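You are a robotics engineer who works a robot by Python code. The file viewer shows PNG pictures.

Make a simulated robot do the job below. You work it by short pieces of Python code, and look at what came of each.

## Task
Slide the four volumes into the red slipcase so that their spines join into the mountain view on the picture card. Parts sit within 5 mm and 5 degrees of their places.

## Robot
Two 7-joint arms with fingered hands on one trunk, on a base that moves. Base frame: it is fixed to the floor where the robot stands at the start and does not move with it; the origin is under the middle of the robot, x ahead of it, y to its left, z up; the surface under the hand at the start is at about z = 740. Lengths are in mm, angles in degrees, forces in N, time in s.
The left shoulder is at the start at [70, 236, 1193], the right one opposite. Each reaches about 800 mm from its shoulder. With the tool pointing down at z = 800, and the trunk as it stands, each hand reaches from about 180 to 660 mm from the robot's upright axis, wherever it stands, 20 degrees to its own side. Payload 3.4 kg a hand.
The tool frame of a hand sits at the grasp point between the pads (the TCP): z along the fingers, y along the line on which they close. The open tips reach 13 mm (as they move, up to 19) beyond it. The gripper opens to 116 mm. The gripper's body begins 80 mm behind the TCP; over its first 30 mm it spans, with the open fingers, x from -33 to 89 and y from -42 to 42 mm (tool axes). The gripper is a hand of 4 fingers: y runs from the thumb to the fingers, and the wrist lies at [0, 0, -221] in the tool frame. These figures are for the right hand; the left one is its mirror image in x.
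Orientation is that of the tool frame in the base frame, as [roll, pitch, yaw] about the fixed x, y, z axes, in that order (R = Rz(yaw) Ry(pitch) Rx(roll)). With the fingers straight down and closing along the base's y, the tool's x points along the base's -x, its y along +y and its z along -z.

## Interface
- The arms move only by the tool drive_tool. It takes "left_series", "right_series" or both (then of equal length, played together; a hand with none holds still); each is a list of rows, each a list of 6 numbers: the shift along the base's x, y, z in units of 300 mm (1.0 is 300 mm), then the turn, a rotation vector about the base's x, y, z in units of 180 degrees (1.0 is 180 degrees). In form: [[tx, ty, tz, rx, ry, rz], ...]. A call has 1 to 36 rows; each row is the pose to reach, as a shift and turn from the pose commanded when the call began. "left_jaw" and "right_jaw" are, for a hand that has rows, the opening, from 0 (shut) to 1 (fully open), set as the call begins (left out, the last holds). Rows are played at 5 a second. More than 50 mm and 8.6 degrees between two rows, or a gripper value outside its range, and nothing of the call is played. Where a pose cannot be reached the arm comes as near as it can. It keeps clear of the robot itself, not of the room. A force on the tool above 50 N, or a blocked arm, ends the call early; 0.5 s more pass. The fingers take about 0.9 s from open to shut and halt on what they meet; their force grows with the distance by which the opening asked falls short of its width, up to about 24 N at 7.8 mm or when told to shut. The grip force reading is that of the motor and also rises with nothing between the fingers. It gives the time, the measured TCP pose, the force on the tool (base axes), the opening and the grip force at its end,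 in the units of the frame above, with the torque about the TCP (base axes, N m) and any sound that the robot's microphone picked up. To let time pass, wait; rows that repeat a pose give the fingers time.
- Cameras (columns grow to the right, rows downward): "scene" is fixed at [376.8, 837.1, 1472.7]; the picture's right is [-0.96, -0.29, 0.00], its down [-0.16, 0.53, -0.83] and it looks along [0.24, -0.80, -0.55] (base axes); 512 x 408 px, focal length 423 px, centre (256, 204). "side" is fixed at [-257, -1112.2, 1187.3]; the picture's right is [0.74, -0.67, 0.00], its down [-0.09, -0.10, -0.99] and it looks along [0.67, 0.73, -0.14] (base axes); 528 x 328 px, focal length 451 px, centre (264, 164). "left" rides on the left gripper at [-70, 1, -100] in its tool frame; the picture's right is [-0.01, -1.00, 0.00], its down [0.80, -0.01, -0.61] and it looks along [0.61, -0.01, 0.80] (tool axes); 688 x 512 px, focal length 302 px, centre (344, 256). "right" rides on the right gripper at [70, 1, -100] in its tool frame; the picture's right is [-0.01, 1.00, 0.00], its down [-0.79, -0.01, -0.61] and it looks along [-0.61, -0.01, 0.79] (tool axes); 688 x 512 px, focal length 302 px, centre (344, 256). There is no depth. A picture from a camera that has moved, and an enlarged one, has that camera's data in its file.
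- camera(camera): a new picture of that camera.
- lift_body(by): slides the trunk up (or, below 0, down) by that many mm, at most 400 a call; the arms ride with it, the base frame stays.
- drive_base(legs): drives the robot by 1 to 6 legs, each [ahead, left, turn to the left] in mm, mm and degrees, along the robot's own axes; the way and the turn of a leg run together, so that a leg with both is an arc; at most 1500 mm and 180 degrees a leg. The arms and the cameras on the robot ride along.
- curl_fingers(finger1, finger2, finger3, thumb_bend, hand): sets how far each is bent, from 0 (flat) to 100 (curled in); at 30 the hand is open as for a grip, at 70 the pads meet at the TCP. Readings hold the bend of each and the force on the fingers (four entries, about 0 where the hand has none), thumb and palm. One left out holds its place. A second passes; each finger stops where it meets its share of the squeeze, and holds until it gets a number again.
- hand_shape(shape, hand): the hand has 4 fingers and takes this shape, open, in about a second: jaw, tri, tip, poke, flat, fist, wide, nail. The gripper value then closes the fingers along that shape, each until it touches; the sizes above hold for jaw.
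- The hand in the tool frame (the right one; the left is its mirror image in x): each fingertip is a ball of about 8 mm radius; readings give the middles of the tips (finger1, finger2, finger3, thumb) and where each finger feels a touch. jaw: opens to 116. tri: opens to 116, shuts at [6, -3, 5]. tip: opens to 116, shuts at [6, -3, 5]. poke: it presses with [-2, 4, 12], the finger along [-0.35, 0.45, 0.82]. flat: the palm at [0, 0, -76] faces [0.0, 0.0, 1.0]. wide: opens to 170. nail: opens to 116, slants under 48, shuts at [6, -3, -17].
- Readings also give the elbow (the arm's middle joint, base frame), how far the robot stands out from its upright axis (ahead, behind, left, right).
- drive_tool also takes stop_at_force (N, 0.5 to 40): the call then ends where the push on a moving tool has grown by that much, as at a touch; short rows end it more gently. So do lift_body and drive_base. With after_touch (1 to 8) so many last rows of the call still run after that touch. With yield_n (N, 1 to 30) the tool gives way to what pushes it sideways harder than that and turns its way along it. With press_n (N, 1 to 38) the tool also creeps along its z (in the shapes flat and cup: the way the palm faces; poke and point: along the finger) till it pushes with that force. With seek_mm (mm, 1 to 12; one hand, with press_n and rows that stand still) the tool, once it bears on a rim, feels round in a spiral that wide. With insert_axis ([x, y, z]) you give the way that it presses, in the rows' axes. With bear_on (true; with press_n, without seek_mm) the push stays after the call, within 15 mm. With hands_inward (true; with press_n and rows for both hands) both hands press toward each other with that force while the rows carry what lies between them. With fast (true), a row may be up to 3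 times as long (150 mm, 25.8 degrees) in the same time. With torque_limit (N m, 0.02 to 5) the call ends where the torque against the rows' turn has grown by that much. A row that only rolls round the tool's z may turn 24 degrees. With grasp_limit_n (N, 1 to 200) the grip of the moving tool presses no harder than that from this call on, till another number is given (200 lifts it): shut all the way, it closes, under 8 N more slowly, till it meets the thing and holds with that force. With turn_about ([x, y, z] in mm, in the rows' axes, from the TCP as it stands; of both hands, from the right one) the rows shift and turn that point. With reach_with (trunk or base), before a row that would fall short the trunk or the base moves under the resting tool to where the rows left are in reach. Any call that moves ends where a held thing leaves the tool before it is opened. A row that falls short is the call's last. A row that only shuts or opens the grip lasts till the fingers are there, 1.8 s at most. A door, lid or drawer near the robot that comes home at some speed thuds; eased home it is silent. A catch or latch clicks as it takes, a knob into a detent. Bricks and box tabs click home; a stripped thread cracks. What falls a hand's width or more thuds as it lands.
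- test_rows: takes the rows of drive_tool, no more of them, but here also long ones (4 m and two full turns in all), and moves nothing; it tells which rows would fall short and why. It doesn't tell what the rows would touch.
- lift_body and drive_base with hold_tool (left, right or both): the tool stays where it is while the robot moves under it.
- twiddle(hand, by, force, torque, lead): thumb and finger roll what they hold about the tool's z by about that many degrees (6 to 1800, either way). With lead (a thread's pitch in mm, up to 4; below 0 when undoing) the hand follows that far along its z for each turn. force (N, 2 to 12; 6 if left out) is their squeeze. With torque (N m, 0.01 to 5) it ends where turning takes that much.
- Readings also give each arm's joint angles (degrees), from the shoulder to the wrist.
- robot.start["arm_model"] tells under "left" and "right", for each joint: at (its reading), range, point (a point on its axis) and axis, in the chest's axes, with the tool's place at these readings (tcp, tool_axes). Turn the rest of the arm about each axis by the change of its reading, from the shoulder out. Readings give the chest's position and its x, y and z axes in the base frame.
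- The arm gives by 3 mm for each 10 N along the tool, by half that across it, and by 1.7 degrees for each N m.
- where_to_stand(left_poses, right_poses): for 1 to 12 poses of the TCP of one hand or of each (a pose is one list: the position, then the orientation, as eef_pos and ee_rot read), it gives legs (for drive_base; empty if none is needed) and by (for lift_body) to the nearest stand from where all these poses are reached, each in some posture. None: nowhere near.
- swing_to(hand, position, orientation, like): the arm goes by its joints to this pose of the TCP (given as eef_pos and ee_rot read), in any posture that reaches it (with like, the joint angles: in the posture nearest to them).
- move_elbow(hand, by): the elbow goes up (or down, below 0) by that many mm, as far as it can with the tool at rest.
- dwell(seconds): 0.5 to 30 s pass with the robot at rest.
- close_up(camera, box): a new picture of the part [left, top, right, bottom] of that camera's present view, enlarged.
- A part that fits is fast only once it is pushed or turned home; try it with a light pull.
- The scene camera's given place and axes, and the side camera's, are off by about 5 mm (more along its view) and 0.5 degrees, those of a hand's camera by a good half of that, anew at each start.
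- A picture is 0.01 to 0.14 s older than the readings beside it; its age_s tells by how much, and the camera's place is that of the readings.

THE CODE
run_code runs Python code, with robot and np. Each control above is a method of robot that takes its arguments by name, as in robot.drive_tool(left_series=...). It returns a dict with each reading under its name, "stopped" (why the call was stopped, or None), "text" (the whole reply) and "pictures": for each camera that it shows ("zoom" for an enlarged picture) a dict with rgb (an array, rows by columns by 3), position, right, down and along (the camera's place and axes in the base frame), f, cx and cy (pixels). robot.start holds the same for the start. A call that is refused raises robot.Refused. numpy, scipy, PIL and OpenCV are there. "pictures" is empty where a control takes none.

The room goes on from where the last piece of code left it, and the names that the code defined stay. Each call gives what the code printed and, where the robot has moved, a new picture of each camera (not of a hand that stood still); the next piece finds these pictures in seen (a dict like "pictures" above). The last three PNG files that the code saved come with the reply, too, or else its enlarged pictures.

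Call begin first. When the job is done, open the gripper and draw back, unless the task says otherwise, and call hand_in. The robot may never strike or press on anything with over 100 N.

Request:
begin()

```text
The code runs in /workdir/runs/start0.
t: 0.0
left_eef_pos: [374.6, 292.1, 1129.2]
left_ee_rot: [-180.0, 0.0, -179.9]
left_wrist_force: [0.3, 0.7, -0.9]
left_moment: [0.01, 0.02, -0.03]
left_width: 116.1
left_grasp_force: 0.0
left_shape: jaw
left_bend: [30.0, 30.0, 30.0, 30.0]
left_finger forces: [0.0, 0.0, 0.1, 0.0, 0.0, 0.0]
left_fingertips: [[-19.6, 65.6, 5.2], [19.3, 65.6, 4.7], [18.6, -66.7, 4.5], [-18.5, -66.2, 4.8]]
left_joint angles: [-6.4, 124.0, 24.2, 118.8, -53.0, 86.4, -53.0]
left_elbow: [111.9, 453.9, 1351.6]
right_eef_pos: [550.6, -129.0, 1173.7]
right_ee_rot: [-180.0, -0.1, 179.9]
right_wrist_force: [0.6, -0.5, -1.0]
right_moment: [0.0, -0.03, 0.0]
right_width: 115.8
right_grasp_force: 0.1
right_shape: jaw
right_bend: [30.0, 30.0, 30.0, 30.0]
right_finger forces: [0.0, 0.0, 0.0, 0.1, 0.0, 0.0]
right_fingertips: [[18.4, 66.4, 4.1], [-18.7, 66.0, 5.7], [-19.7, -65.4, 5.5], [19.6, -65.9, 5.0]]
right_joint angles: [112.8, 19.8, -89.6, 59.6, -75.2, 107.6, 132.2]
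right_elbow: [316.9, -299.6, 1296.9]
trunk travel left (down, up): [-700.0, 240.0]
robot x, y, heading: [-2.1, 0.3, 0.2]
stands out: [601.0, 263.0, 535.0, 366.0]
chest position: [2.7, 0.7, 1192.7]
chest axes: [[1.0, 0.0, -0.0026], [0.0, 1.0, -0.0007], [0.0026, 0.0007, 1.0]]
at 0 s; pictures: scene, right, left, side
```

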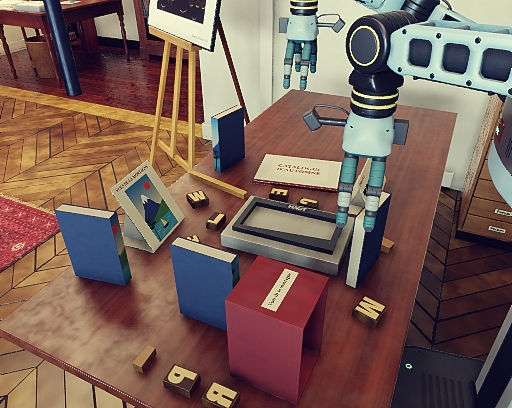

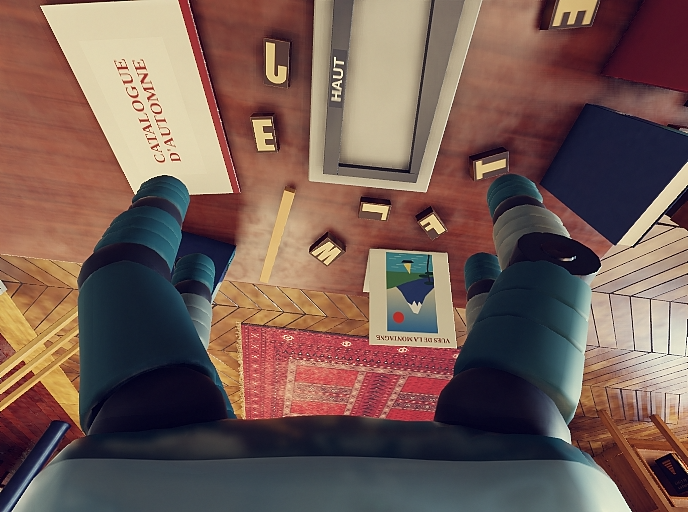

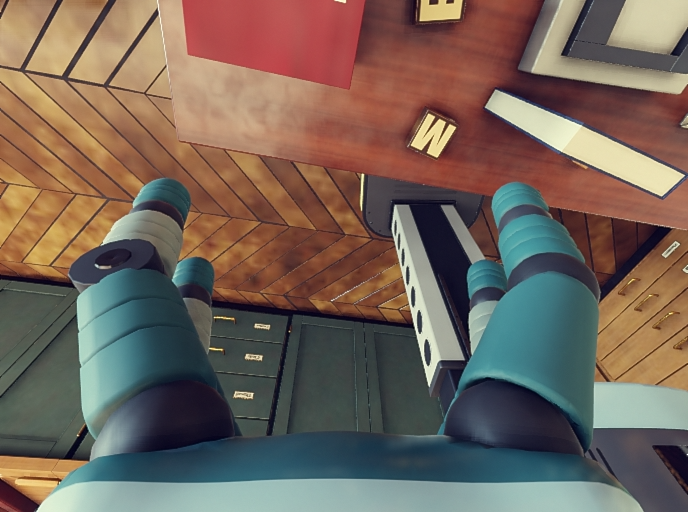

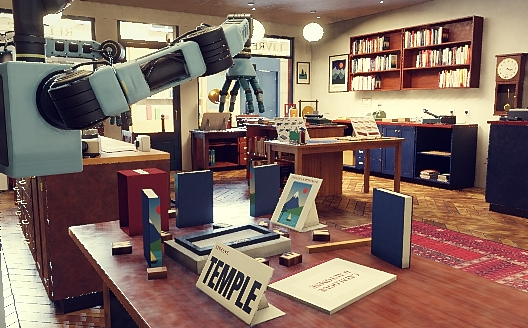

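```python
import pickle
print(robot.start.keys())
for k,v in robot.start['pictures'].items():
    print(k,{a:b for a,b in v.items() if a!='rgb'})
print(robot.start['arm_model'])
from PIL import Image
r=robot.close_up(camera='scene',box=[40,140,260,340]); print(r['text'])
r=robot.close_up(camera='scene',box=[200,180,420,408])
r=robot.close_up(camera='side',box=[100,150,340,300])
```

```text
dict_keys(['stopped', 'text', 't', 'left_eef_pos', 'left_ee_rot', 'left_wrist_force', 'left_moment', 'left_width', 'left_grasp_force', 'left_shape', 'left_bend', 'left_finger forces', 'left_fingertips', 'left_joint angles', 'left_elbow', 'right_eef_pos', 'right_ee_rot', 'right_wrist_force', 'right_moment', 'right_width', 'right_grasp_force', 'right_shape', 'right_bend', 'right_finger forces', 'right_fingertips', 'right_joint angles', 'right_elbow', 'trunk travel left (down, up)', 'robot x, y, heading', 'stands out', 'chest position', 'chest axes', 'pictures', 'arm_model'])
scene {'position': array([ 376.8,  837.1, 1472.7]), 'right': array([-0.9577, -0.2877,  0.    ]), 'down': array([-0.1591,  0.5297, -0.8331]), 'along': array([ 0.2397, -0.7979, -0.5531]), 'f': 422.6, 'cx': 256.0, 'cy': 204.0, 'age_s': 0.095}
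right {'position': array([ 481.3, -127.4, 1273.6]), 'right': array([ 8.8e-03,  1.0e+00, -6.0e-04]), 'down': array([ 0.7956, -0.0067,  0.6058]), 'along': array([ 0.6057, -0.0058, -0.7956]), 'f': 302.4, 'cx': 344.0, 'cy': 256.0, 'age_s': 0.035}
left {'position': array([ 442.9,  292.6, 1228.1]), 'right': array([ 7.3e-03, -1.0e+00,  8.0e-04]), 'down': array([-0.794 , -0.0053,  0.6079]), 'along': array([-0.6079, -0.0051, -0.794 ]), 'f': 302.4, 'cx': 344.0, 'cy': 256.0, 'age_s': 0.025}
side {'position': array([ -257. , -1112.2,  1187.3]), 'right': array([ 0.7401, -0.6724,  0.    ]), 'down': array([-0.0919, -0.1011, -0.9906]), 'along': array([ 0.6661,  0.7332, -0.1366]), 'f': 450.6, 'cx': 264.0, 'cy': 164.0, 'age_s': 0.071}
{'left': {'at': [-6.38, 124.03, 24.18, 118.79, -53.02, 86.42, -53.05], 'range': [[-66.0, 170.0], [-23.0, 147.0], [-147.0, 147.0], [2.0, 144.0], [-164.0, 164.0], [-115.0, 115.0], [-172.0, 172.0]], 'point': [[66.9, 168.3, 0.4], [66.9, 235.2, 0.4], [71.9, 303.2, 46.1], [110.5, 455.2, 159.6], [202.6, 414.5, 171.1], [367.2, 290.7, 158.8], [367.5, 290.7, 103.8]], 'axis': [[0.0, -1.0, -0.0007], [0.9941, 0.0001, -0.1085], [-0.0607, -0.8283, -0.557], [0.3251, 0.5112, -0.7956], [-0.7978, 0.6, 0.0595], [0.6012, 0.7991, 0.0031], [-0.0043, -0.0007, 1.0]], 'slides': [False, False, False, False, False, False, False], 'tcp': [368.2, 290.9, -62.6], 'tool_axes': [[-1.0, 0.0001, -0.0043], [0.0001, 1.0, 0.0007], [0.0043, 0.0007, -1.0]]}, 'right': {'at': [112.79, 19.77, -89.55, 59.58, -75.2, 107.61, 132.2], 'range': [[-66.0, 170.0], [-23.0, 147.0], [-147.0, 147.0], [2.0, 144.0], [-164.0, 164.0], [-115.0, 115.0], [-172.0, 172.0]], 'point': [[66.9, -170.1, 0.1], [66.9, -237.0, 0.1], [138.0, -264.7, 30.2], [312.7, -302.6, 104.3], [398.1, -262.5, 141.1], [543.6, -130.4, 204.3], [543.8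, -130.3, 149.3]], 'axis': [[0.0, -1.0, -0.0007], [0.3897, 0.0007, -0.9209], [0.8666, -0.3385, 0.3665], [-0.3922, -0.008, 0.9199], [0.7048, 0.6399, 0.3061], [-0.6717, 0.7408, -0.0023], [0.0042, 0.0008, -1.0]], 'slides': [False, False, False, False, False, False, False], 'tcp': [544.5, -130.2, -17.2], 'tool_axes': [[-1.0, 0.0, -0.0042], [0.0, 1.0, 0.0008], [0.0042, 0.0008, -1.0]]}}
2.04 times; it has an f, cx and cy of its own
at 0 s; pictures: 002_zoom.png, 003_zoom.png, 004_zoom.png
```

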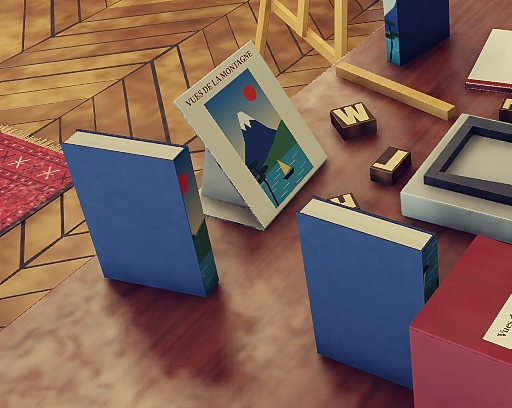

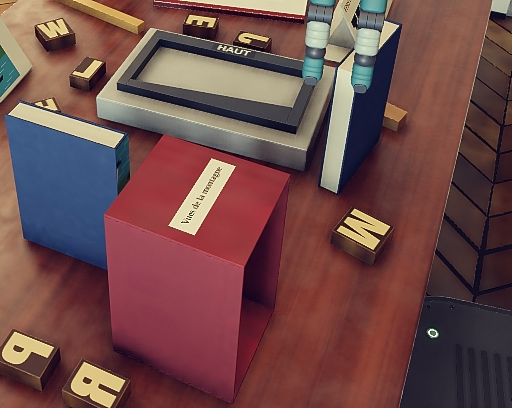

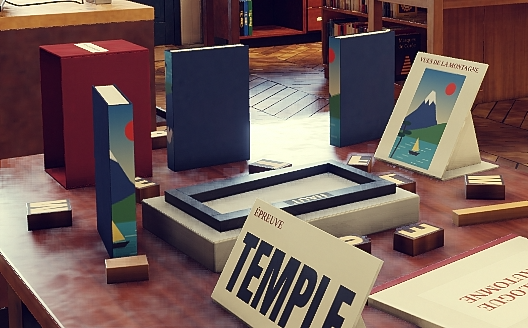

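```python
import cv2
from scipy.spatial.transform import Rotation as Rot
np.set_printoptions(precision=1,suppress=True,linewidth=150)
P0=robot.start['pictures']
def ray(c,u,v):
    d=np.array(c['along'])+np.array(c['right'])*(u-c['cx'])/c['f']+np.array(c['down'])*(v-c['cy'])/c['f']
    return np.array(c['position'],float),d/np.linalg.norm(d)
def onz(c,u,v,z=740):
    p,d=ray(c,u,v); return p+d*(z-p[2])/d[2]
def proj(c,P):
    d=np.array(P,float)-c['position']
    w=d@c['along']
    return np.array([c['cx']+c['f']*(d@c['right'])/w,c['cy']+c['f']*(d@c['down'])/w])
def tri(*obs):
    A=np.zeros((3,3));b=np.zeros(3);rs=[]
    for c,u,v in obs:
        p,d=ray(c,u,v);M=np.eye(3)-np.outer(d,d);A+=M;b+=M@p;rs.append((p,M))
    X=np.linalg.solve(A,b)
    return X,[round(float(np.linalg.norm(M@(X-p))),1) for p,M in rs]
def zoom(cam,box):
    return robot.close_up(camera=cam,box=box)['pictures']['zoom']
Z={}
Z['card']=zoom('right',[350,235,470,355])
Z['s1']=zoom('side',[130,180,200,280])
Z['s2']=zoom('side',[160,155,320,240])
for k,z in Z.items(): print(k,z['rgb'].shape,z['f'],z['cx'],z['cy'])
```

```text
card (512, 688, 3) 1290.1 62.4 89.6
s1 (328, 528, 3) 1477.9 588.7 -52.5
s2 (328, 528, 3) 1486.9 343.2 53.5
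at 0 s; pictures: 005_zoom.png, 006_zoom.png, 007_zoom.png
```

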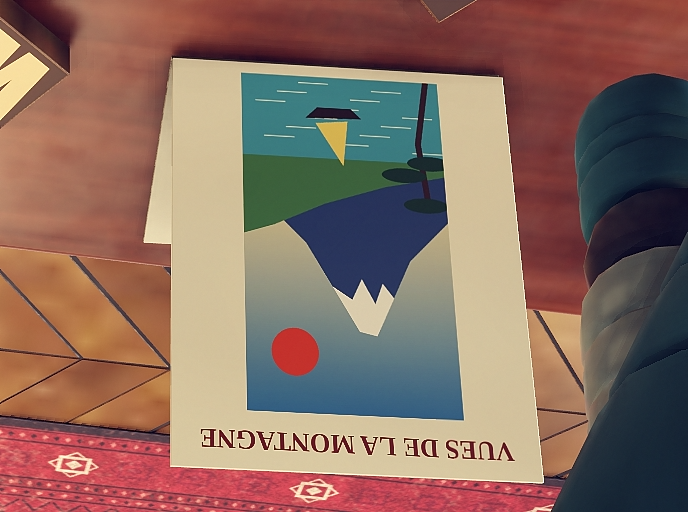

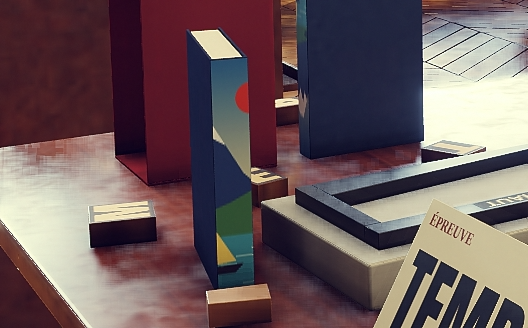

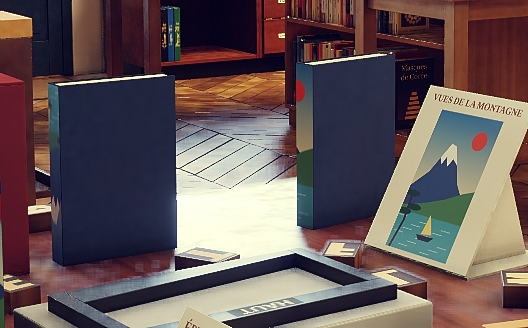

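```python
Z['D']=zoom('scene',[185,100,275,180])
Z['B']=zoom('scene',[165,230,265,335])
Z['C']=zoom('scene',[50,195,150,295])
```

```text
at 0 s; pictures: 008_zoom.png, 009_zoom.png, 010_zoom.png
```

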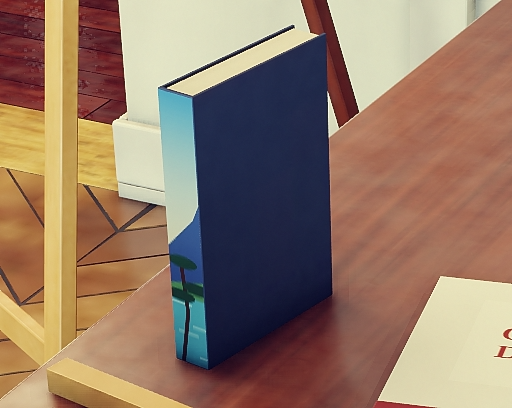

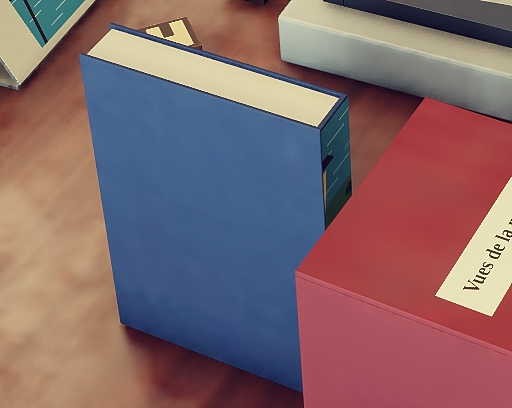

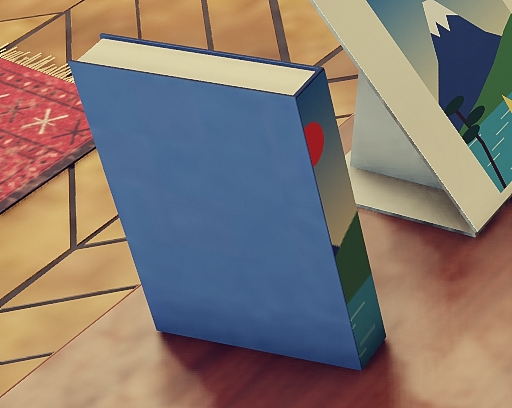

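```python
def height(c,base,u,v):
    p,d=ray(c,u,v); t=((base[:2]-p[:2])@d[:2])/(d[:2]@d[:2]); return p+d*t
print('D')
for b,t in [((177,357),(160,88)),((209,369),(193,97)),((332,293),(326,35))]:
    B=onz(Z['D'],*b); print(B,height(Z['D'],B,*t))
print('C')
for b,t in [((157,331),(70,61)),((361,370),(296,96)),((386,337),(324,67))]:
    B=onz(Z['C'],*b); print(B,height(Z['C'],B,*t))
print('B')
for b,t in [((121,323),(80,55))]:
    B=onz(Z['B'],*b); print(B,height(Z['B'],B,*t))
Z['case']=zoom('scene',[205,245,350,408])
Z['A']=zoom('scene',[310,170,430,300])
Z['AL']=zoom('left',[470,60,688,220])
```

```text
D
[ 899.1 -387.3  740. ] [ 899.3 -387.2  938.7]
[ 871.6 -377.7  740. ] [ 872.6 -377.3  939.6]
[ 825.3 -510.8  740. ] [ 826.4 -510.4  938. ]
C
[1031.3  220.9  740. ] [1031.5  221.1  940.1]
[894.1 214.5 740. ] [894.3 214.7 940.4]
[894.5 185.3 740. ] [895.5 186.  939.9]
B
[729.9 255.7 740. ] [731.  256.3 939.7]
at 0 s; pictures: 011_zoom.png, 012_zoom.png, 013_zoom.png
```

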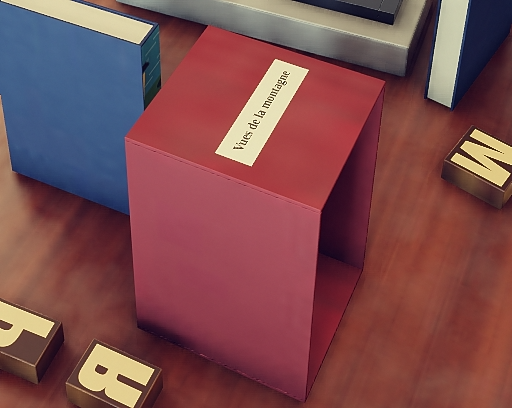

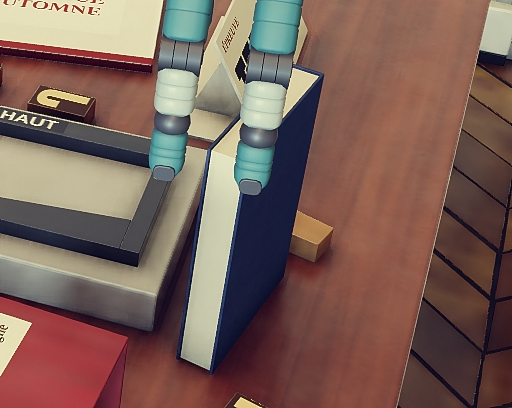

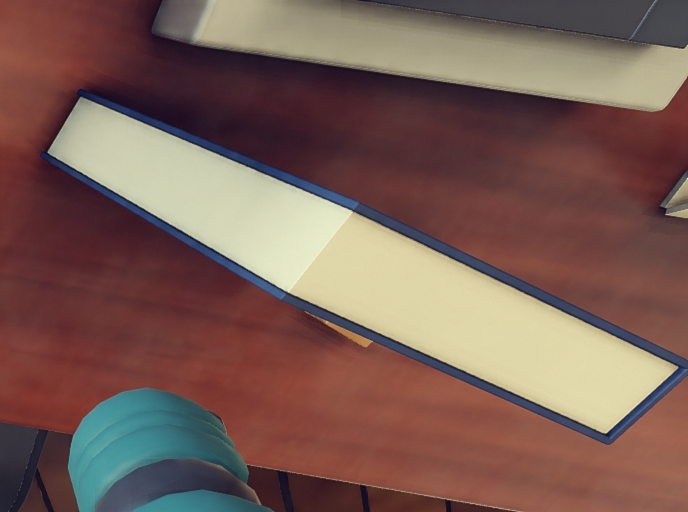

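```python
print('B top',[onz(Z['B'],*p,z=940) for p in [(80,55),(319,128),(348,95),(112,24)]])
print('C top',[onz(Z['C'],*p,z=940) for p in [(70,61),(296,96),(324,67),(101,35)]])
print('D top',[onz(Z['D'],*p,z=940) for p in [(160,88),(193,97),(326,35),(293,26)]])
print('A top L',[onz(Z['AL'],*p,z=940) for p in [(359,203),(283,298),(610,444),(690,367)]])
print('A bot L',[onz(Z['AL'],*p,z=740) for p in [(80,90),(41,155)]])
print('A bot S',[onz(Z['A'],*p,z=740) for p in [(177,357),(213,373),(284,277)]])
print('A top S',[onz(Z['A'],*p,z=940) for p in [(208,150),(324,75)]])
print('case')
for b,t in [((137,327),(125,137)),((305,402),(321,210)),((363,269),(385,81))]:
    B=onz(Z['case'],*b); print(B,height(Z['case'],B,*t))
print([onz(Z['case'],*p,z=950) for p in [(125,137),(321,210),(385,81),(208,27)]])
print('case L',[onz(P0['left'],*p,z=950) for p in [(187,54),(350,89)]])
print('table edges',[onz(P0['scene'],*p) for p in [(457,113),(400,370),(291,91),(2,328),(150,408)]])
print('table L',[onz(P0['left'],*p) for p in [(178,141),(160,0),(687,231)]])
```

```text
B top [array([730.8, 256.7, 940. ]), array([594.6, 274.2, 940. ]), array([589., 247., 940.]), array([726.3, 228.4, 940. ])]
C top [array([1031.6,  221.1,  940. ]), array([894.6, 214.3, 940. ]), array([895.3, 186.2, 940. ]), array([1032.2,  194.4,  940. ])]
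D top [array([ 898.1, -384.3,  940. ]), array([ 872.2, -376.3,  940. ]), array([ 824.7, -505.3,  940. ]), array([ 851.9, -515.1,  940. ])]
A top L [array([374. ,  76.4, 940. ]), array([346.9,  86.1, 940. ]), array([299.3, -44.3, 940. ]), array([326.1, -52.1, 940. ])]
A bot L [array([373.3,  75.9, 740. ]), array([346.3,  85.8, 740. ])]
A bot S [array([385.4,  54.8, 740. ]), array([356.9,  64.3, 740. ]), array([311., -66., 740.])]
A top S [array([386.7,  58.8, 940. ]), array([312.9, -65. , 940. ])]
case
[569.2 372.6 740. ] [570.1 373.  948.6]
[431.3 395.2 740. ] [432.6 395.4 948.7]
[409.9 269.2 740. ] [411.8 269.3 948.4]
[array([569.6, 374.2, 950. ]), array([432.5, 396.5, 950. ]), array([411.7, 270.9, 950. ]), array([548.3, 251. , 950. ])]
case L [array([424.1, 412.5, 950. ]), array([401.2, 287.2, 950. ])]
table edges [array([   20.8, -1219.2,   740. ]), array([252.7, 264.6, 740. ]), array([  826.9, -1299.7,   740. ]), array([1082.9,  405.7,  740. ]), array([686. , 476.6, 740. ])]
table L [array([295.4, 552.4, 740. ]), array([465.2, 519.2, 740. ]), array([ 133.9, -366.6,  740. ])]
at 0 s; pictures: none, as the robot has not moved
```

```python
S=dict(robot.start)
def upd(r):
    global S
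    S.update({k:v for k,v in r.items() if k!='pictures'}); return r
def Rof(rpy): return Rot.from_euler('xyz',rpy,degrees=True).as_matrix()
def rpy(R): return Rot.from_matrix(R).as_euler('xyz',degrees=True)
def pose(h): return np.array(S[h+'_eef_pos'],float),Rof(S[h+'_ee_rot'])
def ori(h,psi,al,roll=0):
    p,a=np.radians(psi),np.radians(al)
    z=np.array([np.cos(a)*np.cos(p),np.cos(a)*np.sin(p),-np.sin(a)])
    u=np.array([np.sin(a)*np.cos(p),np.sin(a)*np.sin(p),np.cos(a)])
    x=-u if h=='left' else u
    R=np.column_stack([x,np.cross(z,x),z])
    return R@Rot.from_euler('z',roll,degrees=True).as_matrix()
def P6(p,R): return [float(x) for x in p]+[float(x) for x in rpy(R)]
def rows_to(h,way,step=30,astep=6,ease=True):
    p0,R0=pose(h); rows=[]; pa,Ra=p0,R0
    for p,R in way:
        p=pa if p is None else np.array(p,float); R=Ra if R is None else R
        rv=Rot.from_matrix(R@Ra.T).as_rotvec()
        n=max(1,int(np.ceil(max(np.linalg.norm(p-pa)/step,np.degrees(np.linalg.norm(rv))/astep))))
        for i in range(1,n+1):
            s=i/n; pp=pa+(p-pa)*s; RR=Rot.from_rotvec(rv*s).as_matrix()@Ra
            rows.append([float(x) for x in list((pp-p0)/300)+list(Rot.from_matrix(RR@R0.T).as_rotvec()/np.pi)])
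        pa,Ra=p,R
    return rows
def st(h=None):
    for hh in ([h] if h else ['left','right']):
        print(hh,'pos',S[hh+'_eef_pos'],'rot',S[hh+'_ee_rot'],'F',S[hh+'_wrist_force'],'M',S[hh+'_moment'],'w',S[hh+'_width'],'g',S[hh+'_grasp_force'],'q',S[hh+'_joint angles'],'elb',S[hh+'_elbow'])
    print('t',S['t'],'base',S['robot x, y, heading'],'chest',S['chest position'],'stopped',S['stopped'])
def test(h,way,**k):
    rows=rows_to(h,way,step=5000,astep=170)
    r=robot.test_rows(**{h+'_series':rows}); print(r['text']); return r
def go(h,way,step=30,astep=6,jaw=None,**k):
    rows=rows_to(h,way,step,astep)
    assert len(rows)<=36,len(rows)
    a={h+'_series':rows}
    if jaw is not None: a[h+'_jaw']=jaw
    r=upd(robot.drive_tool(**a,**k))
    if r['stopped']: print('STOPPED',r['stopped'])
    return r
for nm,h,p,R in [('C45','left',[920,215,890],ori('left',3,45)),('C20','left',[920,215,880],ori('left',3,20)),
   ('Dtop','right',[865,-400,905],ori('right',70,90)),('Dtop2','right',[865,-400,905],ori('right',-110,90)),('D45','right',[865,-400,890],ori('right',-110,45)),('D45L','left',[865,-400,890],ori('left',-110,45)),
   ('ins','left',[400,345,860],ori('left',-10,0)),('ins45','left',[400,345,890],ori('left',-10,45))]:
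    r=robot.where_to_stand(**{h+'_poses':[P6(p,R)]}); print(nm,r['text'])
r=test('left',[([300,360,900],ori('left',-10,20))]); print(r.keys())
```

```text
C45 legs: [[150.0, -150.0, 0.0], [0.0, 0.0, -30.0]]
by: 0.0
C20 legs: [[150.0, -225.0, 0.0], [0.0, 0.0, -30.0]]
by: -200.0
Dtop legs: [[1200.0, -225.0, 0.0]]
by: 0.0
Dtop2 legs: [[1200.0, -225.0, 0.0]]
by: 0.0
D45 legs: [[1200.0, -225.0, 0.0], [0.0, 0.0, -15.0]]
by: 0.0
D45L legs: [[1200.0, -225.0, 0.0]]
by: 0.0
code6:48: UserWarning: Gimbal lock detected. Setting third angle to zero since it is not possible to uniquely determine all angles.
  r=robot.where_to_stand(**{h+'_poses':[P6(p,R)]}); print(nm,r['text'])
ins legs: []
by: 0.0
ins45 legs: []
by: 0.0
left hand would fall short: row 1 (row 1: joint 4 at its end (1 is at the shoulder); short by 179.0 mm and 50.0 degrees; another posture of the arm reaches the last pose; with reach_with the robot looks for a place from which the rows are in reach)
left fingertips at the last pose, as now bent (base frame): [[321.0, 423.0, 916.0], [308.0, 425.0, 880.0], [285.0, 295.0, 880.0], [298.0, 293.0, 916.0]]
dict_keys(['stopped', 'text', 'left hand would fall short', 'left fingertips at the last pose, as now bent (base frame)', 'pictures'])
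at 0 s; pictures: scene, side
```

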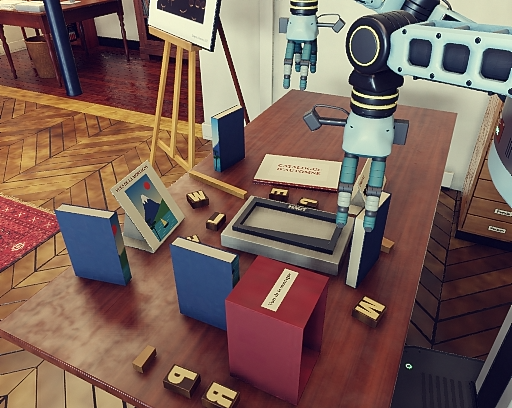

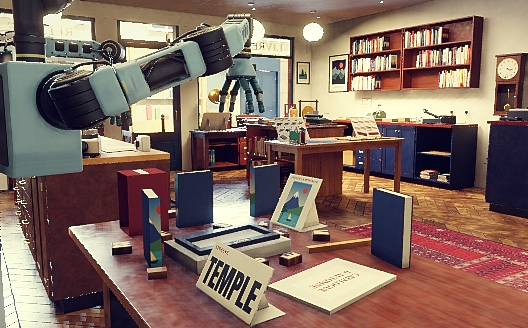

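```python
import warnings; warnings.filterwarnings('ignore')
from scipy.optimize import least_squares
AM=robot.start['arm_model']
def chest():
    return np.array(S['chest position'],float),np.array(S['chest axes'],float).T
def fk(h,q,ch=None):
    m=AM[h]; R=np.eye(3); t=np.zeros(3); pts=[]
    for i in range(7):
        a=np.array(m['axis'][i]);a=a/np.linalg.norm(a);p=np.array(m['point'][i])
        pts.append(R@p+t)
        Ri=Rot.from_rotvec(a*np.radians(q[i]-m['at'][i])).as_matrix()
        t=R@(p-Ri@p)+t; R=R@Ri
    cp,cR=ch if ch is not None else chest()
    return cR@(R@np.array(m['tcp'])+t)+cp, cR@R@np.array(m['tool_axes']).T, np.array([cR@p+cp for p in pts])
def mkch(x,y,hd,z=1192.7):
    R=Rot.from_euler('z',hd,degrees=True).as_matrix(); return np.array([x,y,z])+R@np.array([4.8,0,0]),R
def ik(h,p,R,q0,ch=None,w=0.02,mar=3):
    rg=np.array(AM[h]['range']); lo,hi=rg[:,0]+mar,rg[:,1]-mar
    q0=np.clip(np.array(q0,float),lo+1e-3,hi-1e-3)
    def f(q):
        pp,RR,_=fk(h,q,ch)
        return np.r_[pp-p,np.degrees(Rot.from_matrix(RR@R.T).as_rotvec())*3,(q-q0)*w]
    s=least_squares(f,q0,bounds=(lo,hi),max_nfev=60)
    return s.x,np.linalg.norm(s.fun[:6])
for h in ['left','right']:
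    p,R,pts=fk(h,S[h+'_joint angles']); print(p,rpy(R),pts)
    print(np.linalg.norm(pts[3]-pts[1]),np.linalg.norm(pts[5]-pts[3]))
    p,R,pts=fk(h,[0,0,0,0,0,0,0]); print(p,rpy(R),pts)
V=[]
def snap(cam,tag=None):
    c=robot.camera(camera=cam)['pictures'][cam]; c['hand_pose']=pose(cam) if cam in('left','right') else None; c['cam']=cam
    V.append(c); return len(V)-1
def save(c,name):
    Image.fromarray(c['rgb']).save(name+'.png')
snap('left');snap('right')
test('left',[([560,330,1150],ori('left',0,90))])
test('left',[([520,330,1150],ori('left',0,60))])
```

```text
[ 370.7  291.3 1128.9] [-179.9    0.1 -180. ] [[  69.6  169.  1192.8]
 [  69.6  235.9 1192.8]
 [  74.7  304.  1238.4]
 [ 113.7  456.1 1351.6]
 [ 205.8  415.4 1362.9]
 [ 370.3  291.5 1350.3]
 [ 370.5  291.4 1295.3]]
275.03791464020406 304.8870028958529
[ 69.7 236.  394.3] [180.  -0.  90.] [[  69.6  169.  1192.8]
 [  69.6  235.9 1192.8]
 [  69.6  235.9 1110.7]
 [  98.2  236.   919.2]
 [  69.6  236.   822. ]
 [  69.6  236.   615.7]
 [  69.6  236.   560.7]]
[ 547.2 -129.8 1174. ] [-180.     0.1  180. ] [[  69.6 -169.4 1192.7]
 [  69.6 -236.3 1192.8]
 [ 140.8 -264.  1222.7]
 [ 315.6 -302.  1296.4]
 [ 401.2 -261.9 1332.9]
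 [ 546.9 -129.7 1395.5]
 [ 546.9 -129.7 1340.5]]
274.9164763072273 304.9069403420392
[  69.5 -236.4  394.3] [180.   0.  90.] [[  69.6 -169.4 1192.7]
 [  69.6 -236.3 1192.7]
 [  69.7 -236.2 1110.7]
 [  98.2 -236.2  919.3]
 [  69.5 -236.2  822.2]
 [  69.5 -236.2  615.8]
 [  69.5 -236.3  560.8]]
every row is in reach
left fingertips at the last pose, as now bent (base frame): [[577.0, 396.0, 1145.0], [539.0, 396.0, 1145.0], [539.0, 264.0, 1145.0], [577.0, 264.0, 1145.0]]
every row is in reach
left fingertips at the last pose, as now bent (base frame): [[537.0, 396.0, 1155.0], [504.0, 396.0, 1136.0], [504.0, 264.0, 1136.0], [537.0, 264.0, 1155.0]]
at 0 s; pictures: scene, side
```

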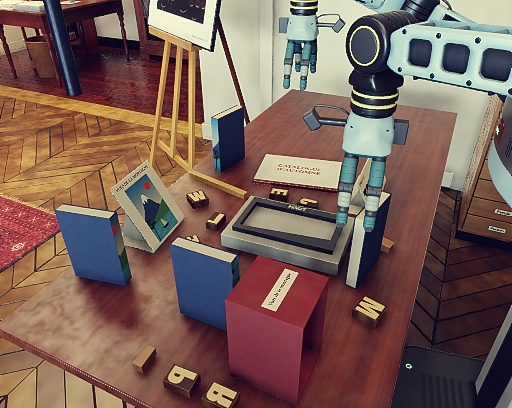

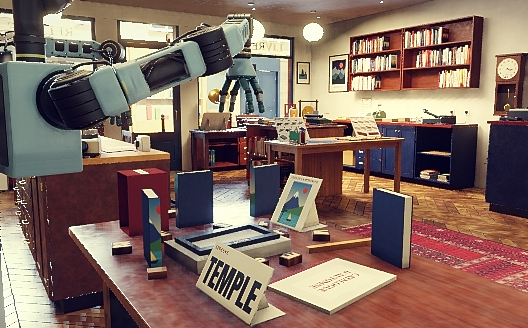

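```python
r=go('left',[([520,420,1129],ori('left',0,90))]); st('left'); print(r['text']); print(snap('left'))
```

```text
left pos [519.1, 417.8, 1129.4] rot [-179.9, 0.0, -179.9] F [-1.1, 0.2, 0.1] M [-0.01, 0.04, 0.0] w 116.1 g 0.1 q [-36.1, 135.3, 28.8, 69.5, -51.4, 88.5, -85.8] elb [208.8, 419.0, 1343.8]
t 2.9 base [-2.1, 0.3, 0.2] chest [4.2, 0.8, 1193.4] stopped None
t: 2.9
left_eef_pos: [519.1, 417.8, 1129.4]
left_ee_rot: [-179.9, 0.0, -179.9]
left_wrist_force: [-1.1, 0.2, 0.1]
left_moment: [-0.01, 0.04, 0.0]
left_width: 116.1
left_grasp_force: 0.1
left_shape: jaw
left_bend: [30.0, 30.0, 30.0, 30.0]
left_finger forces: [0.0, 0.1, 0.0, 0.0, 0.1, 0.0]
left_fingertips: [[-19.6, 65.6, 5.2], [19.3, 65.6, 4.7], [18.6, -66.7, 4.5], [-18.5, -66.2, 4.8]]
left_joint angles: [-36.1, 135.3, 28.8, 69.5, -51.4, 88.5, -85.8]
left_elbow: [208.8, 419.0, 1343.8]
right_eef_pos: [550.6, -129.1, 1174.0]
right_ee_rot: [-179.9, -0.1, 179.9]
right_wrist_force: [0.8, -0.1, 0.6]
right_moment: [0.03, 0.01, 0.03]
right_width: 115.8
right_grasp_force: 0.1
right_shape: jaw
right_bend: [30.0, 30.0, 30.0, 30.0]
right_finger forces: [0.1, 0.1, 0.0, 0.0, 0.1, 0.0]
right_fingertips: [[18.4, 66.4, 4.1], [-18.7, 66.0, 5.7], [-19.7, -65.4, 5.5], [19.6, -65.9, 5.0]]
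right_joint angles: [112.9, 19.8, -89.5, 59.7, -75.2, 107.7, 132.2]
right_elbow: [316.9, -299.6, 1296.9]
left joints allow a turn about the tool's z of: [90.0, -260.0]
trunk travel left (down, up): [-700.0, 240.0]
robot x, y, heading: [-2.1, 0.3, 0.2]
stands out: [615.0, 263.0, 495.0, 366.0]
chest position: [4.2, 0.8, 1193.4]
chest axes: [[1.0, 0.0, -0.0031], [0.0, 1.0, -0.0009], [0.0031, 0.0009, 1.0]]
2
at 3 s; pictures: scene, left, side
```

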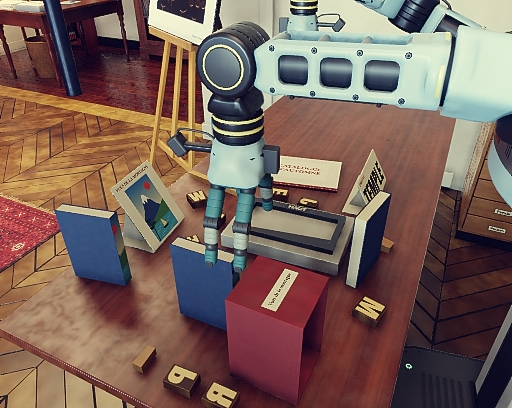

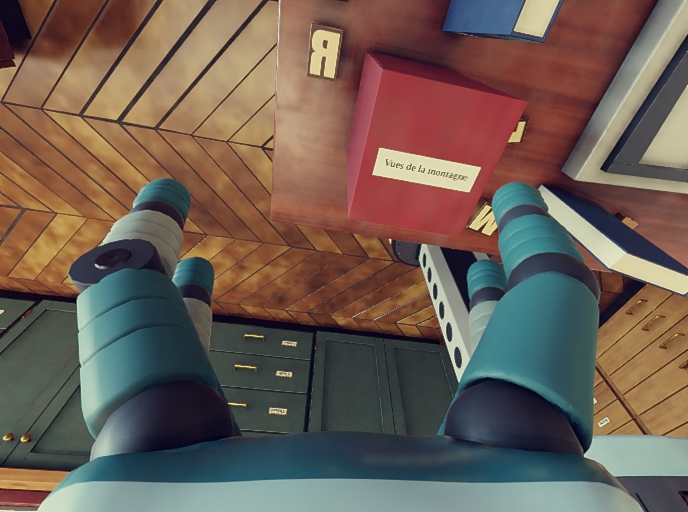

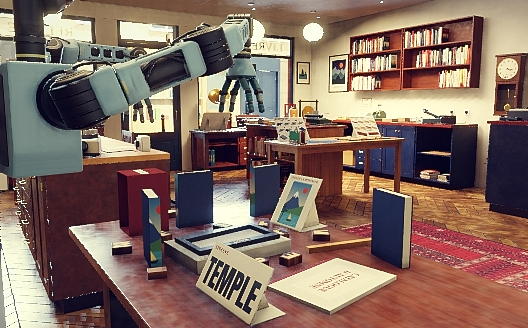

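```python
def zs(cam,box):
    c=zoom(cam,box); c['hand_pose']=pose(cam) if cam in('left','right') else None; c['cam']=cam; V.append(c); print('view',len(V)-1); return len(V)-1
zs('left',[320,40,560,240]); zs('scene',[150,20,330,280]); zs('left',[370,200,530,400])
print(tri((P0['left'],187,54),(V[2],348,219)), tri((P0['left'],350,89),(V[2],461,236)))
print('table corner',tri((P0['left'],178,141),(V[2],271,219)))
print('column foot',tri((P0['left'],394,205),(V[2],421,245)))
print('base corner',tri((P0['left'],366,230),(V[2],394,258)))
```

```text
view 3
view 4
view 5
(array([423.9, 412.2, 951.6]), [0.5, 0.5]) (array([401.7, 286.8, 950.6]), [0.5, 0.5])
table corner (array([295.1, 553.1, 737.1]), [0.8, 0.8])
column foot (array([-12. , 138.3, 376.5]), [8.7, 8.7])
base corner (array([-195.5,  199.8,  224. ]), [1.4, 1.4])
at 3 s; pictures: 032_zoom.png, 033_zoom.png, 034_zoom.png
```

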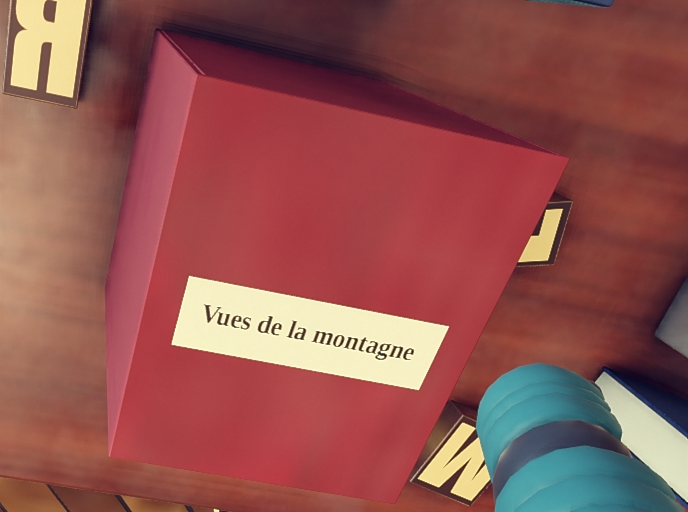

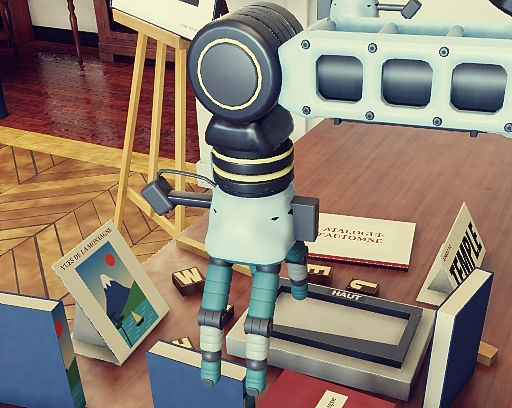

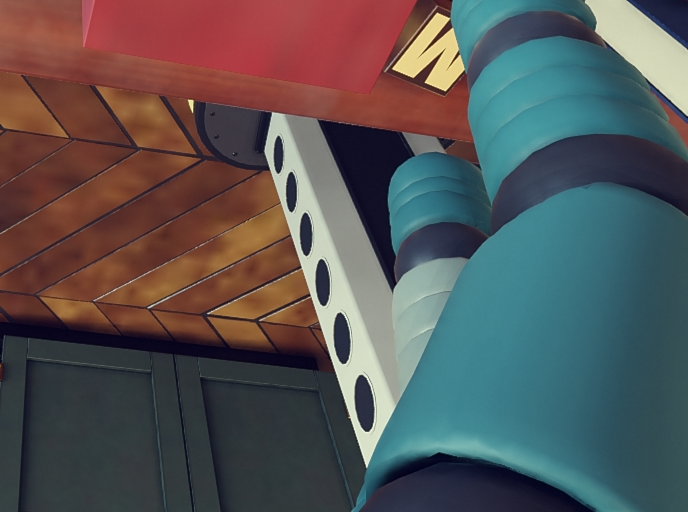

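```python
def ony(c,u,v,y):
    p,d=ray(c,u,v); return p+d*(y-p[1])/d[1]
def onx(c,u,v,x):
    p,d=ray(c,u,v); return p+d*(x-p[0])/d[0]
for x in [-60,-80,-100,-120]:
    print(x,[onx(P0['left'],*p,x) for p in [(398,205),(438,368),(455,205),(480,250)]],[onx(V[5],*p,x) for p in [(287,116),(385,410)]])
print('case top',[onz(V[3],*p,z=950) for p in [(197,74),(569,157),(397,504),(110,456)]])
print('case bottom',[onz(V[3],*p,z=740) for p in [(157,30)]])
print('edge',[onz(V[2],*p) for p in [(271,219),(420,243),(610,272),(279,0)]])
print('base in scene',[onz(P0['scene'],*p,z=224) for p in [(405,346),(409,366),(500,365),(395,405)]])
```

```text
-60 [array([-60. ,  98.1, 274.4]), array([-60. , 114.9, 910.3]), array([ -60. , -103.6,  271.8]), array([-60. , -95.7, 540. ])] [array([-60. , 101.1, 319. ]), array([-60. , 114.6, 801.1])]
-80 [array([-80. ,  90.4, 236.5]), array([-80. , 107.8, 897.6]), array([ -80. , -119.3,  233.8]), array([ -80. , -111.2,  512.7])] [array([-80. ,  91.3, 290.8]), array([-80. , 105.2, 787.9])]
-100 [array([-100. ,   82.7,  198.6]), array([-100. ,  100.8,  885. ]), array([-100. , -135.1,  195.7]), array([-100. , -126.6,  485.3])] [array([-100. ,   81.5,  262.7]), array([-100. ,   95.9,  774.6])]
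-120 [array([-120. ,   74.9,  160.6]), array([-120. ,   93.7,  872.4]), array([-120. , -150.8,  157.7]), array([-120. , -142.1,  457.9])] [array([-120. ,   71.7,  234.6]), array([-120. ,   86.5,  761.4])]
case top [array([560. , 387.4, 950. ]), array([537.8, 263.1, 950. ]), array([400.5, 286.2, 950. ]), array([423.7, 411.9, 950. ])]
case bottom [array([558.6, 386.6, 740. ])]
edge [array([297.6, 551.7, 740. ]), array([244.8, 264.2, 740. ]), array([ 172.1, -154.6,  740. ]), array([610.8, 498.5, 740. ])]
base in scene [array([ 149.8, -244.2,  224. ]), array([ 136.3, -163.3,  224. ]), array([-159.5, -256.3,  224. ]), array([178.2,  -5.5, 224. ])]
at 3 s; pictures: none, as the robot has not moved
```

```python
TH=-10.1
RT=Rot.from_euler('z',TH,degrees=True).as_matrix()
def W(x,y,z): return RT@np.array([x,y,z],float)   # table frame -> base frame
def T(p): return RT.T@np.array(p,float)
def drive_to(X,Y,hd=TH,turn_first=True,**k):
    x,y,h=S['robot x, y, heading']; tgt=W(X,Y,0)[:2]; d=tgt-np.array([x,y]); dh=(hd-h+180)%360-180
    hh=np.radians(hd if (turn_first and abs(dh)>0.5) else h)
    leg=[float(d[0]*np.cos(hh)+d[1]*np.sin(hh)),float(-d[0]*np.sin(hh)+d[1]*np.cos(hh)),0.0]
    legs=[leg] if np.hypot(*leg[:2])>3 else []
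    if abs(dh)>0.5: legs=[[0,0,float(dh)]]+legs if turn_first else legs+[[0,0,float(dh)]]
    t0=S['t']; r=upd(robot.drive_base(legs=legs,**k))
    b=S['robot x, y, heading']; print('legs',legs,'dt',round(S['t']-t0,1),'now',T([b[0],b[1],0]),b[2],r['stopped']); return r
r=drive_to(100,90); st(); snap('left'); snap('right'); print(len(V))
```

```text
legs [[0, 0, -10.300000000000011], [102.1200666957739, 90.07291917080084, 0.0]] dt 3.5 now [17.7 17.1  0. ] -10.5 stopped in leg 2: the robot was blocked (the scanner: something stands in the base's way); the commanded pose is now the measured one
left pos [602.2, 329.0, 1130.4] rot [-179.9, 0.0, 169.5] F [0.4, 0.0, 0.1] M [-0.01, -0.01, -0.02] w 116.1 g 0.0 q [-36.1, 135.3, 28.8, 69.4, -51.4, 88.5, -85.8] elb [302.1, 384.1, 1343.3]
right pos [535.5, -215.5, 1173.3] rot [-179.9, -0.1, 169.6] F [0.2, -0.3, 0.2] M [0.02, -0.04, 0.02] w 115.8 g 0.0 q [112.8, 19.8, -89.5, 59.8, -75.2, 107.7, 132.3] elb [271.5, -348.6, 1298.1]
t 6.4 base [20.4, 13.7, -10.5] chest [21.5, 10.7, 1192.5] stopped stopped in leg 2: the robot was blocked (the scanner: something stands in the base's way); the commanded pose is now the measured one
8
at 6 s; pictures: scene, right, left, side
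```

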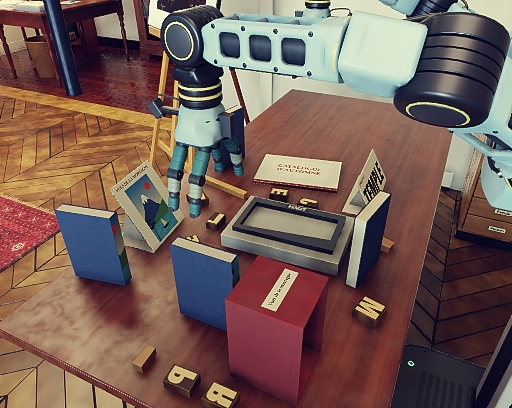

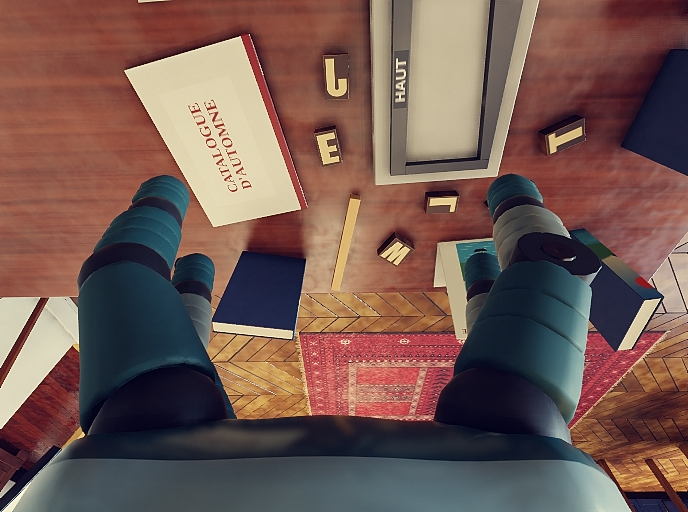

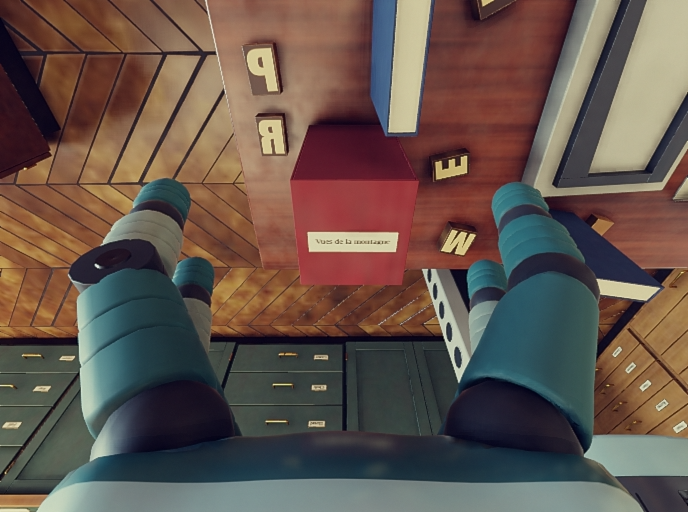

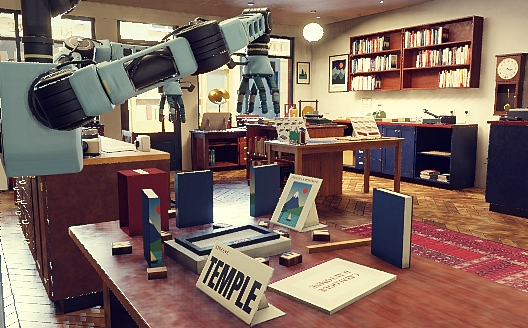

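```python
print(r['text'])
i=zs('side',[0,200,200,328])
im=V[i]['rgb'].astype(float); Image.fromarray((255*(im/255)**0.5).astype('uint8')).resize((1056,656)).save('a.png')
j=zs('scene',[360,280,512,408])
im=V[j]['rgb'].astype(float); Image.fromarray((255*(im/255)**0.5).astype('uint8')).save('b.png')
def onX(c,u,v,X):
    p,d=ray(c,u,v); p=T(p); d=T(d); return p+d*(X-p[0])/d[0]
def onY(c,u,v,Y):
    p,d=ray(c,u,v); p=T(p); d=T(d); return p+d*(Y-p[1])/d[1]
def onZ(c,u,v,z=740): return T(onz(c,u,v,z))
print([onX(P0['side'],102,310,X) for X in (220,250,280,310)])
print('case',[onZ(V[6],*p,950) for p in [(291,180),(419,181),(401,285),(301,285)]])
print('cabinet',[onZ(V[6],*p,0) for p in [(345,338),(100,338),(600,338),(640,300),(686,270),(55,135),(0,20)]])
```

```text
t: 6.4
left_eef_pos: [602.2, 329.0, 1130.4]
left_ee_rot: [-179.9, 0.0, 169.5]
left_wrist_force: [0.4, 0.0, 0.1]
left_moment: [-0.01, -0.01, -0.02]
left_width: 116.1
left_grasp_force: 0.0
left_shape: jaw
left_bend: [30.0, 30.0, 30.0, 30.0]
left_finger forces: [0.0, 0.0, 0.0, 0.1, 0.1, 0.0]
left_fingertips: [[-19.6, 65.6, 5.2], [19.3, 65.6, 4.7], [18.6, -66.7, 4.5], [-18.5, -66.2, 4.8]]
left_joint angles: [-36.1, 135.3, 28.8, 69.4, -51.4, 88.5, -85.8]
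left_elbow: [302.1, 384.1, 1343.3]
right_eef_pos: [535.5, -215.5, 1173.3]
right_ee_rot: [-179.9, -0.1, 169.6]
right_wrist_force: [0.2, -0.3, 0.2]
right_moment: [0.02, -0.04, 0.02]
right_width: 115.8
right_grasp_force: 0.0
right_shape: jaw
right_bend: [30.0, 30.0, 30.0, 30.0]
right_finger forces: [0.0, 0.1, 0.1, 0.1, 0.1, 0.1]
right_fingertips: [[18.4, 66.4, 4.1], [-18.7, 66.0, 5.7], [-19.7, -65.4, 5.5], [19.6, -65.9, 5.0]]
right_joint angles: [112.8, 19.8, -89.5, 59.8, -75.2, 107.7, 132.3]
right_elbow: [271.5, -348.6, 1298.1]
trunk travel left (down, up): [-700.0, 240.0]
robot x, y, heading: [20.4, 13.7, -10.5]
stands out: [615.0, 263.0, 495.0, 366.0]
chest position: [21.5, 10.7, 1192.5]
chest axes: [[0.9835, -0.181, -0.0032], [0.181, 0.9835, -0.0009], [0.0033, 0.0003, 1.0]]
stops so far: 1
stopped in leg 2: the robot was blocked (the scanner: something stands in the base's way); the commanded pose is now the measured one
view 8
view 9
[array([220. , 244.4, 549. ]), array([250. , 393.9, 480.1]), array([280. , 543.3, 411.3]), array([310. , 692.7, 342.4])]
case [array([483.4, 478.6, 950. ]), array([482.8, 353.1, 950. ]), array([343.9, 354.3, 950. ]), array([343.5, 480.4, 950. ])]
cabinet [array([-1008.3,   413.8,     0. ]), array([-1011.7,  1998.1,     0. ]), array([-1004.7, -1239.9,     0. ]), array([ -654.9, -1289.8,     0. ]), array([ -428. , -1399.1,     0. ]), array([ 255.5, 1557.6,    0. ]), array([ 610.9, 1528.4,    0. ])]
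at 6 s; pictures: a.png, b.png
```

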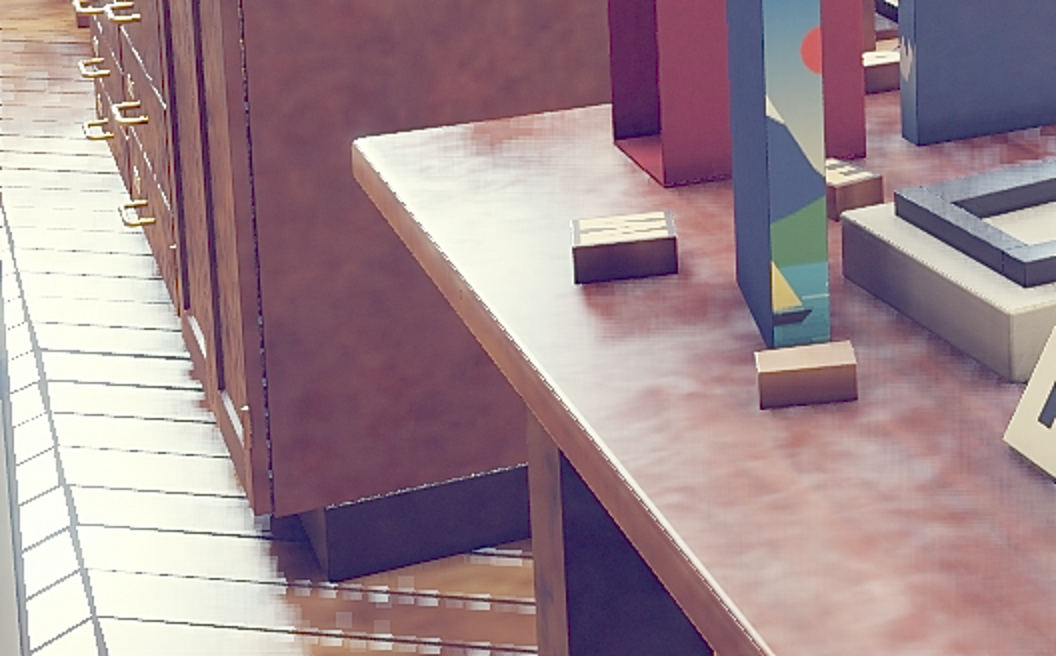

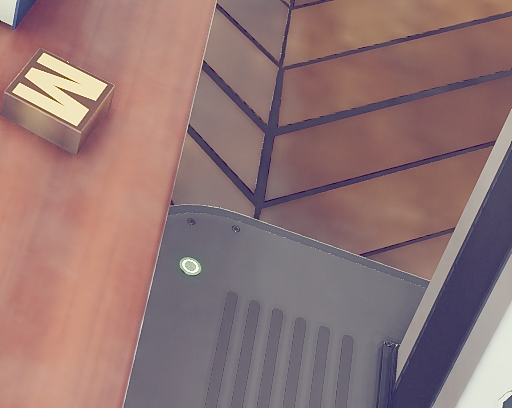

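```python
r=drive_to(-380,100); st()
def O(h,psi=0,al=0,roll=0): return ori(h,TH+psi,al,roll)
def show(h,p,R,q0,ch=None):
    q,e=ik(h,p,R,q0,ch); _,_,pts=fk(h,q,ch); print(h,'q',q,'err',round(e,1),'elbow',T(pts[3]),'wrist',T(pts[5])); return q
qL=show('left',W(130,416,1050),O('left',0,20),[10,20,0,90,0,-30,-90])
qL2=show('left',W(130,416,1050),O('left',0,20),[10,20,0,90,0,-30,90])
qR=show('right',W(130,-136,1050),O('right',0,20),[10,20,0,90,0,-30,-90])
qR2=show('right',W(130,-136,1050),O('right',0,20),[10,20,0,90,0,-30,90])
```

```text
legs [[-398.2506391129084, 80.1564872036481, 0.0]] dt 3.0 now [-377.1   93.9    0. ] -10.8 None
left pos [235.0, 474.3, 1131.0] rot [-179.9, 0.0, 169.0] F [-0.6, -0.2, 0.4] M [0.0, 0.01, 0.01] w 116.1 g 0.0 q [-36.0, 135.3, 28.8, 69.5, -51.4, 88.5, -85.8] elb [-68.8, 532.6, 1344.0]
right pos [163.0, -70.0, 1175.2] rot [-180.0, 0.0, 169.1] F [0.1, -0.4, -0.3] M [-0.02, 0.0, -0.01] w 115.8 g 0.1 q [112.9, 19.9, -89.5, 59.8, -75.1, 107.7, 132.4] elb [-99.8, -194.4, 1300.2]
t 9.4 base [-354.8, 158.6, -10.8] chest [-350.5, 160.3, 1193.0] stopped None
left q [  -0.7  112.4  -22.6  140.6   -6.2  -44.2 -154.5] err 0.0 elbow [-272.   587.3 1286.8] wrist [ -78.1  415.9 1125.7]
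left q [ -9.9  20.6  17.5 140.6  22.6 -62.9  96.7] err 0.0 elbow [-318.3  435.1  939.1] wrist [ -78.   415.9 1125.8]
right q [ 114.6   70.  -131.9  141.     4.8  -64.5 -169. ] err 7.2 elbow [-201.7 -392.7 1223.1] wrist [ -71.1 -135.5 1124.4]
right q [ -2.8   5.9  -3.6 141.   -1.  -68.3  96.9] err 7.2 elbow [-294.5 -168.3  919.9] wrist [ -70.9 -135.5 1124.6]
at 9 s; pictures: scene, right, left, side
```

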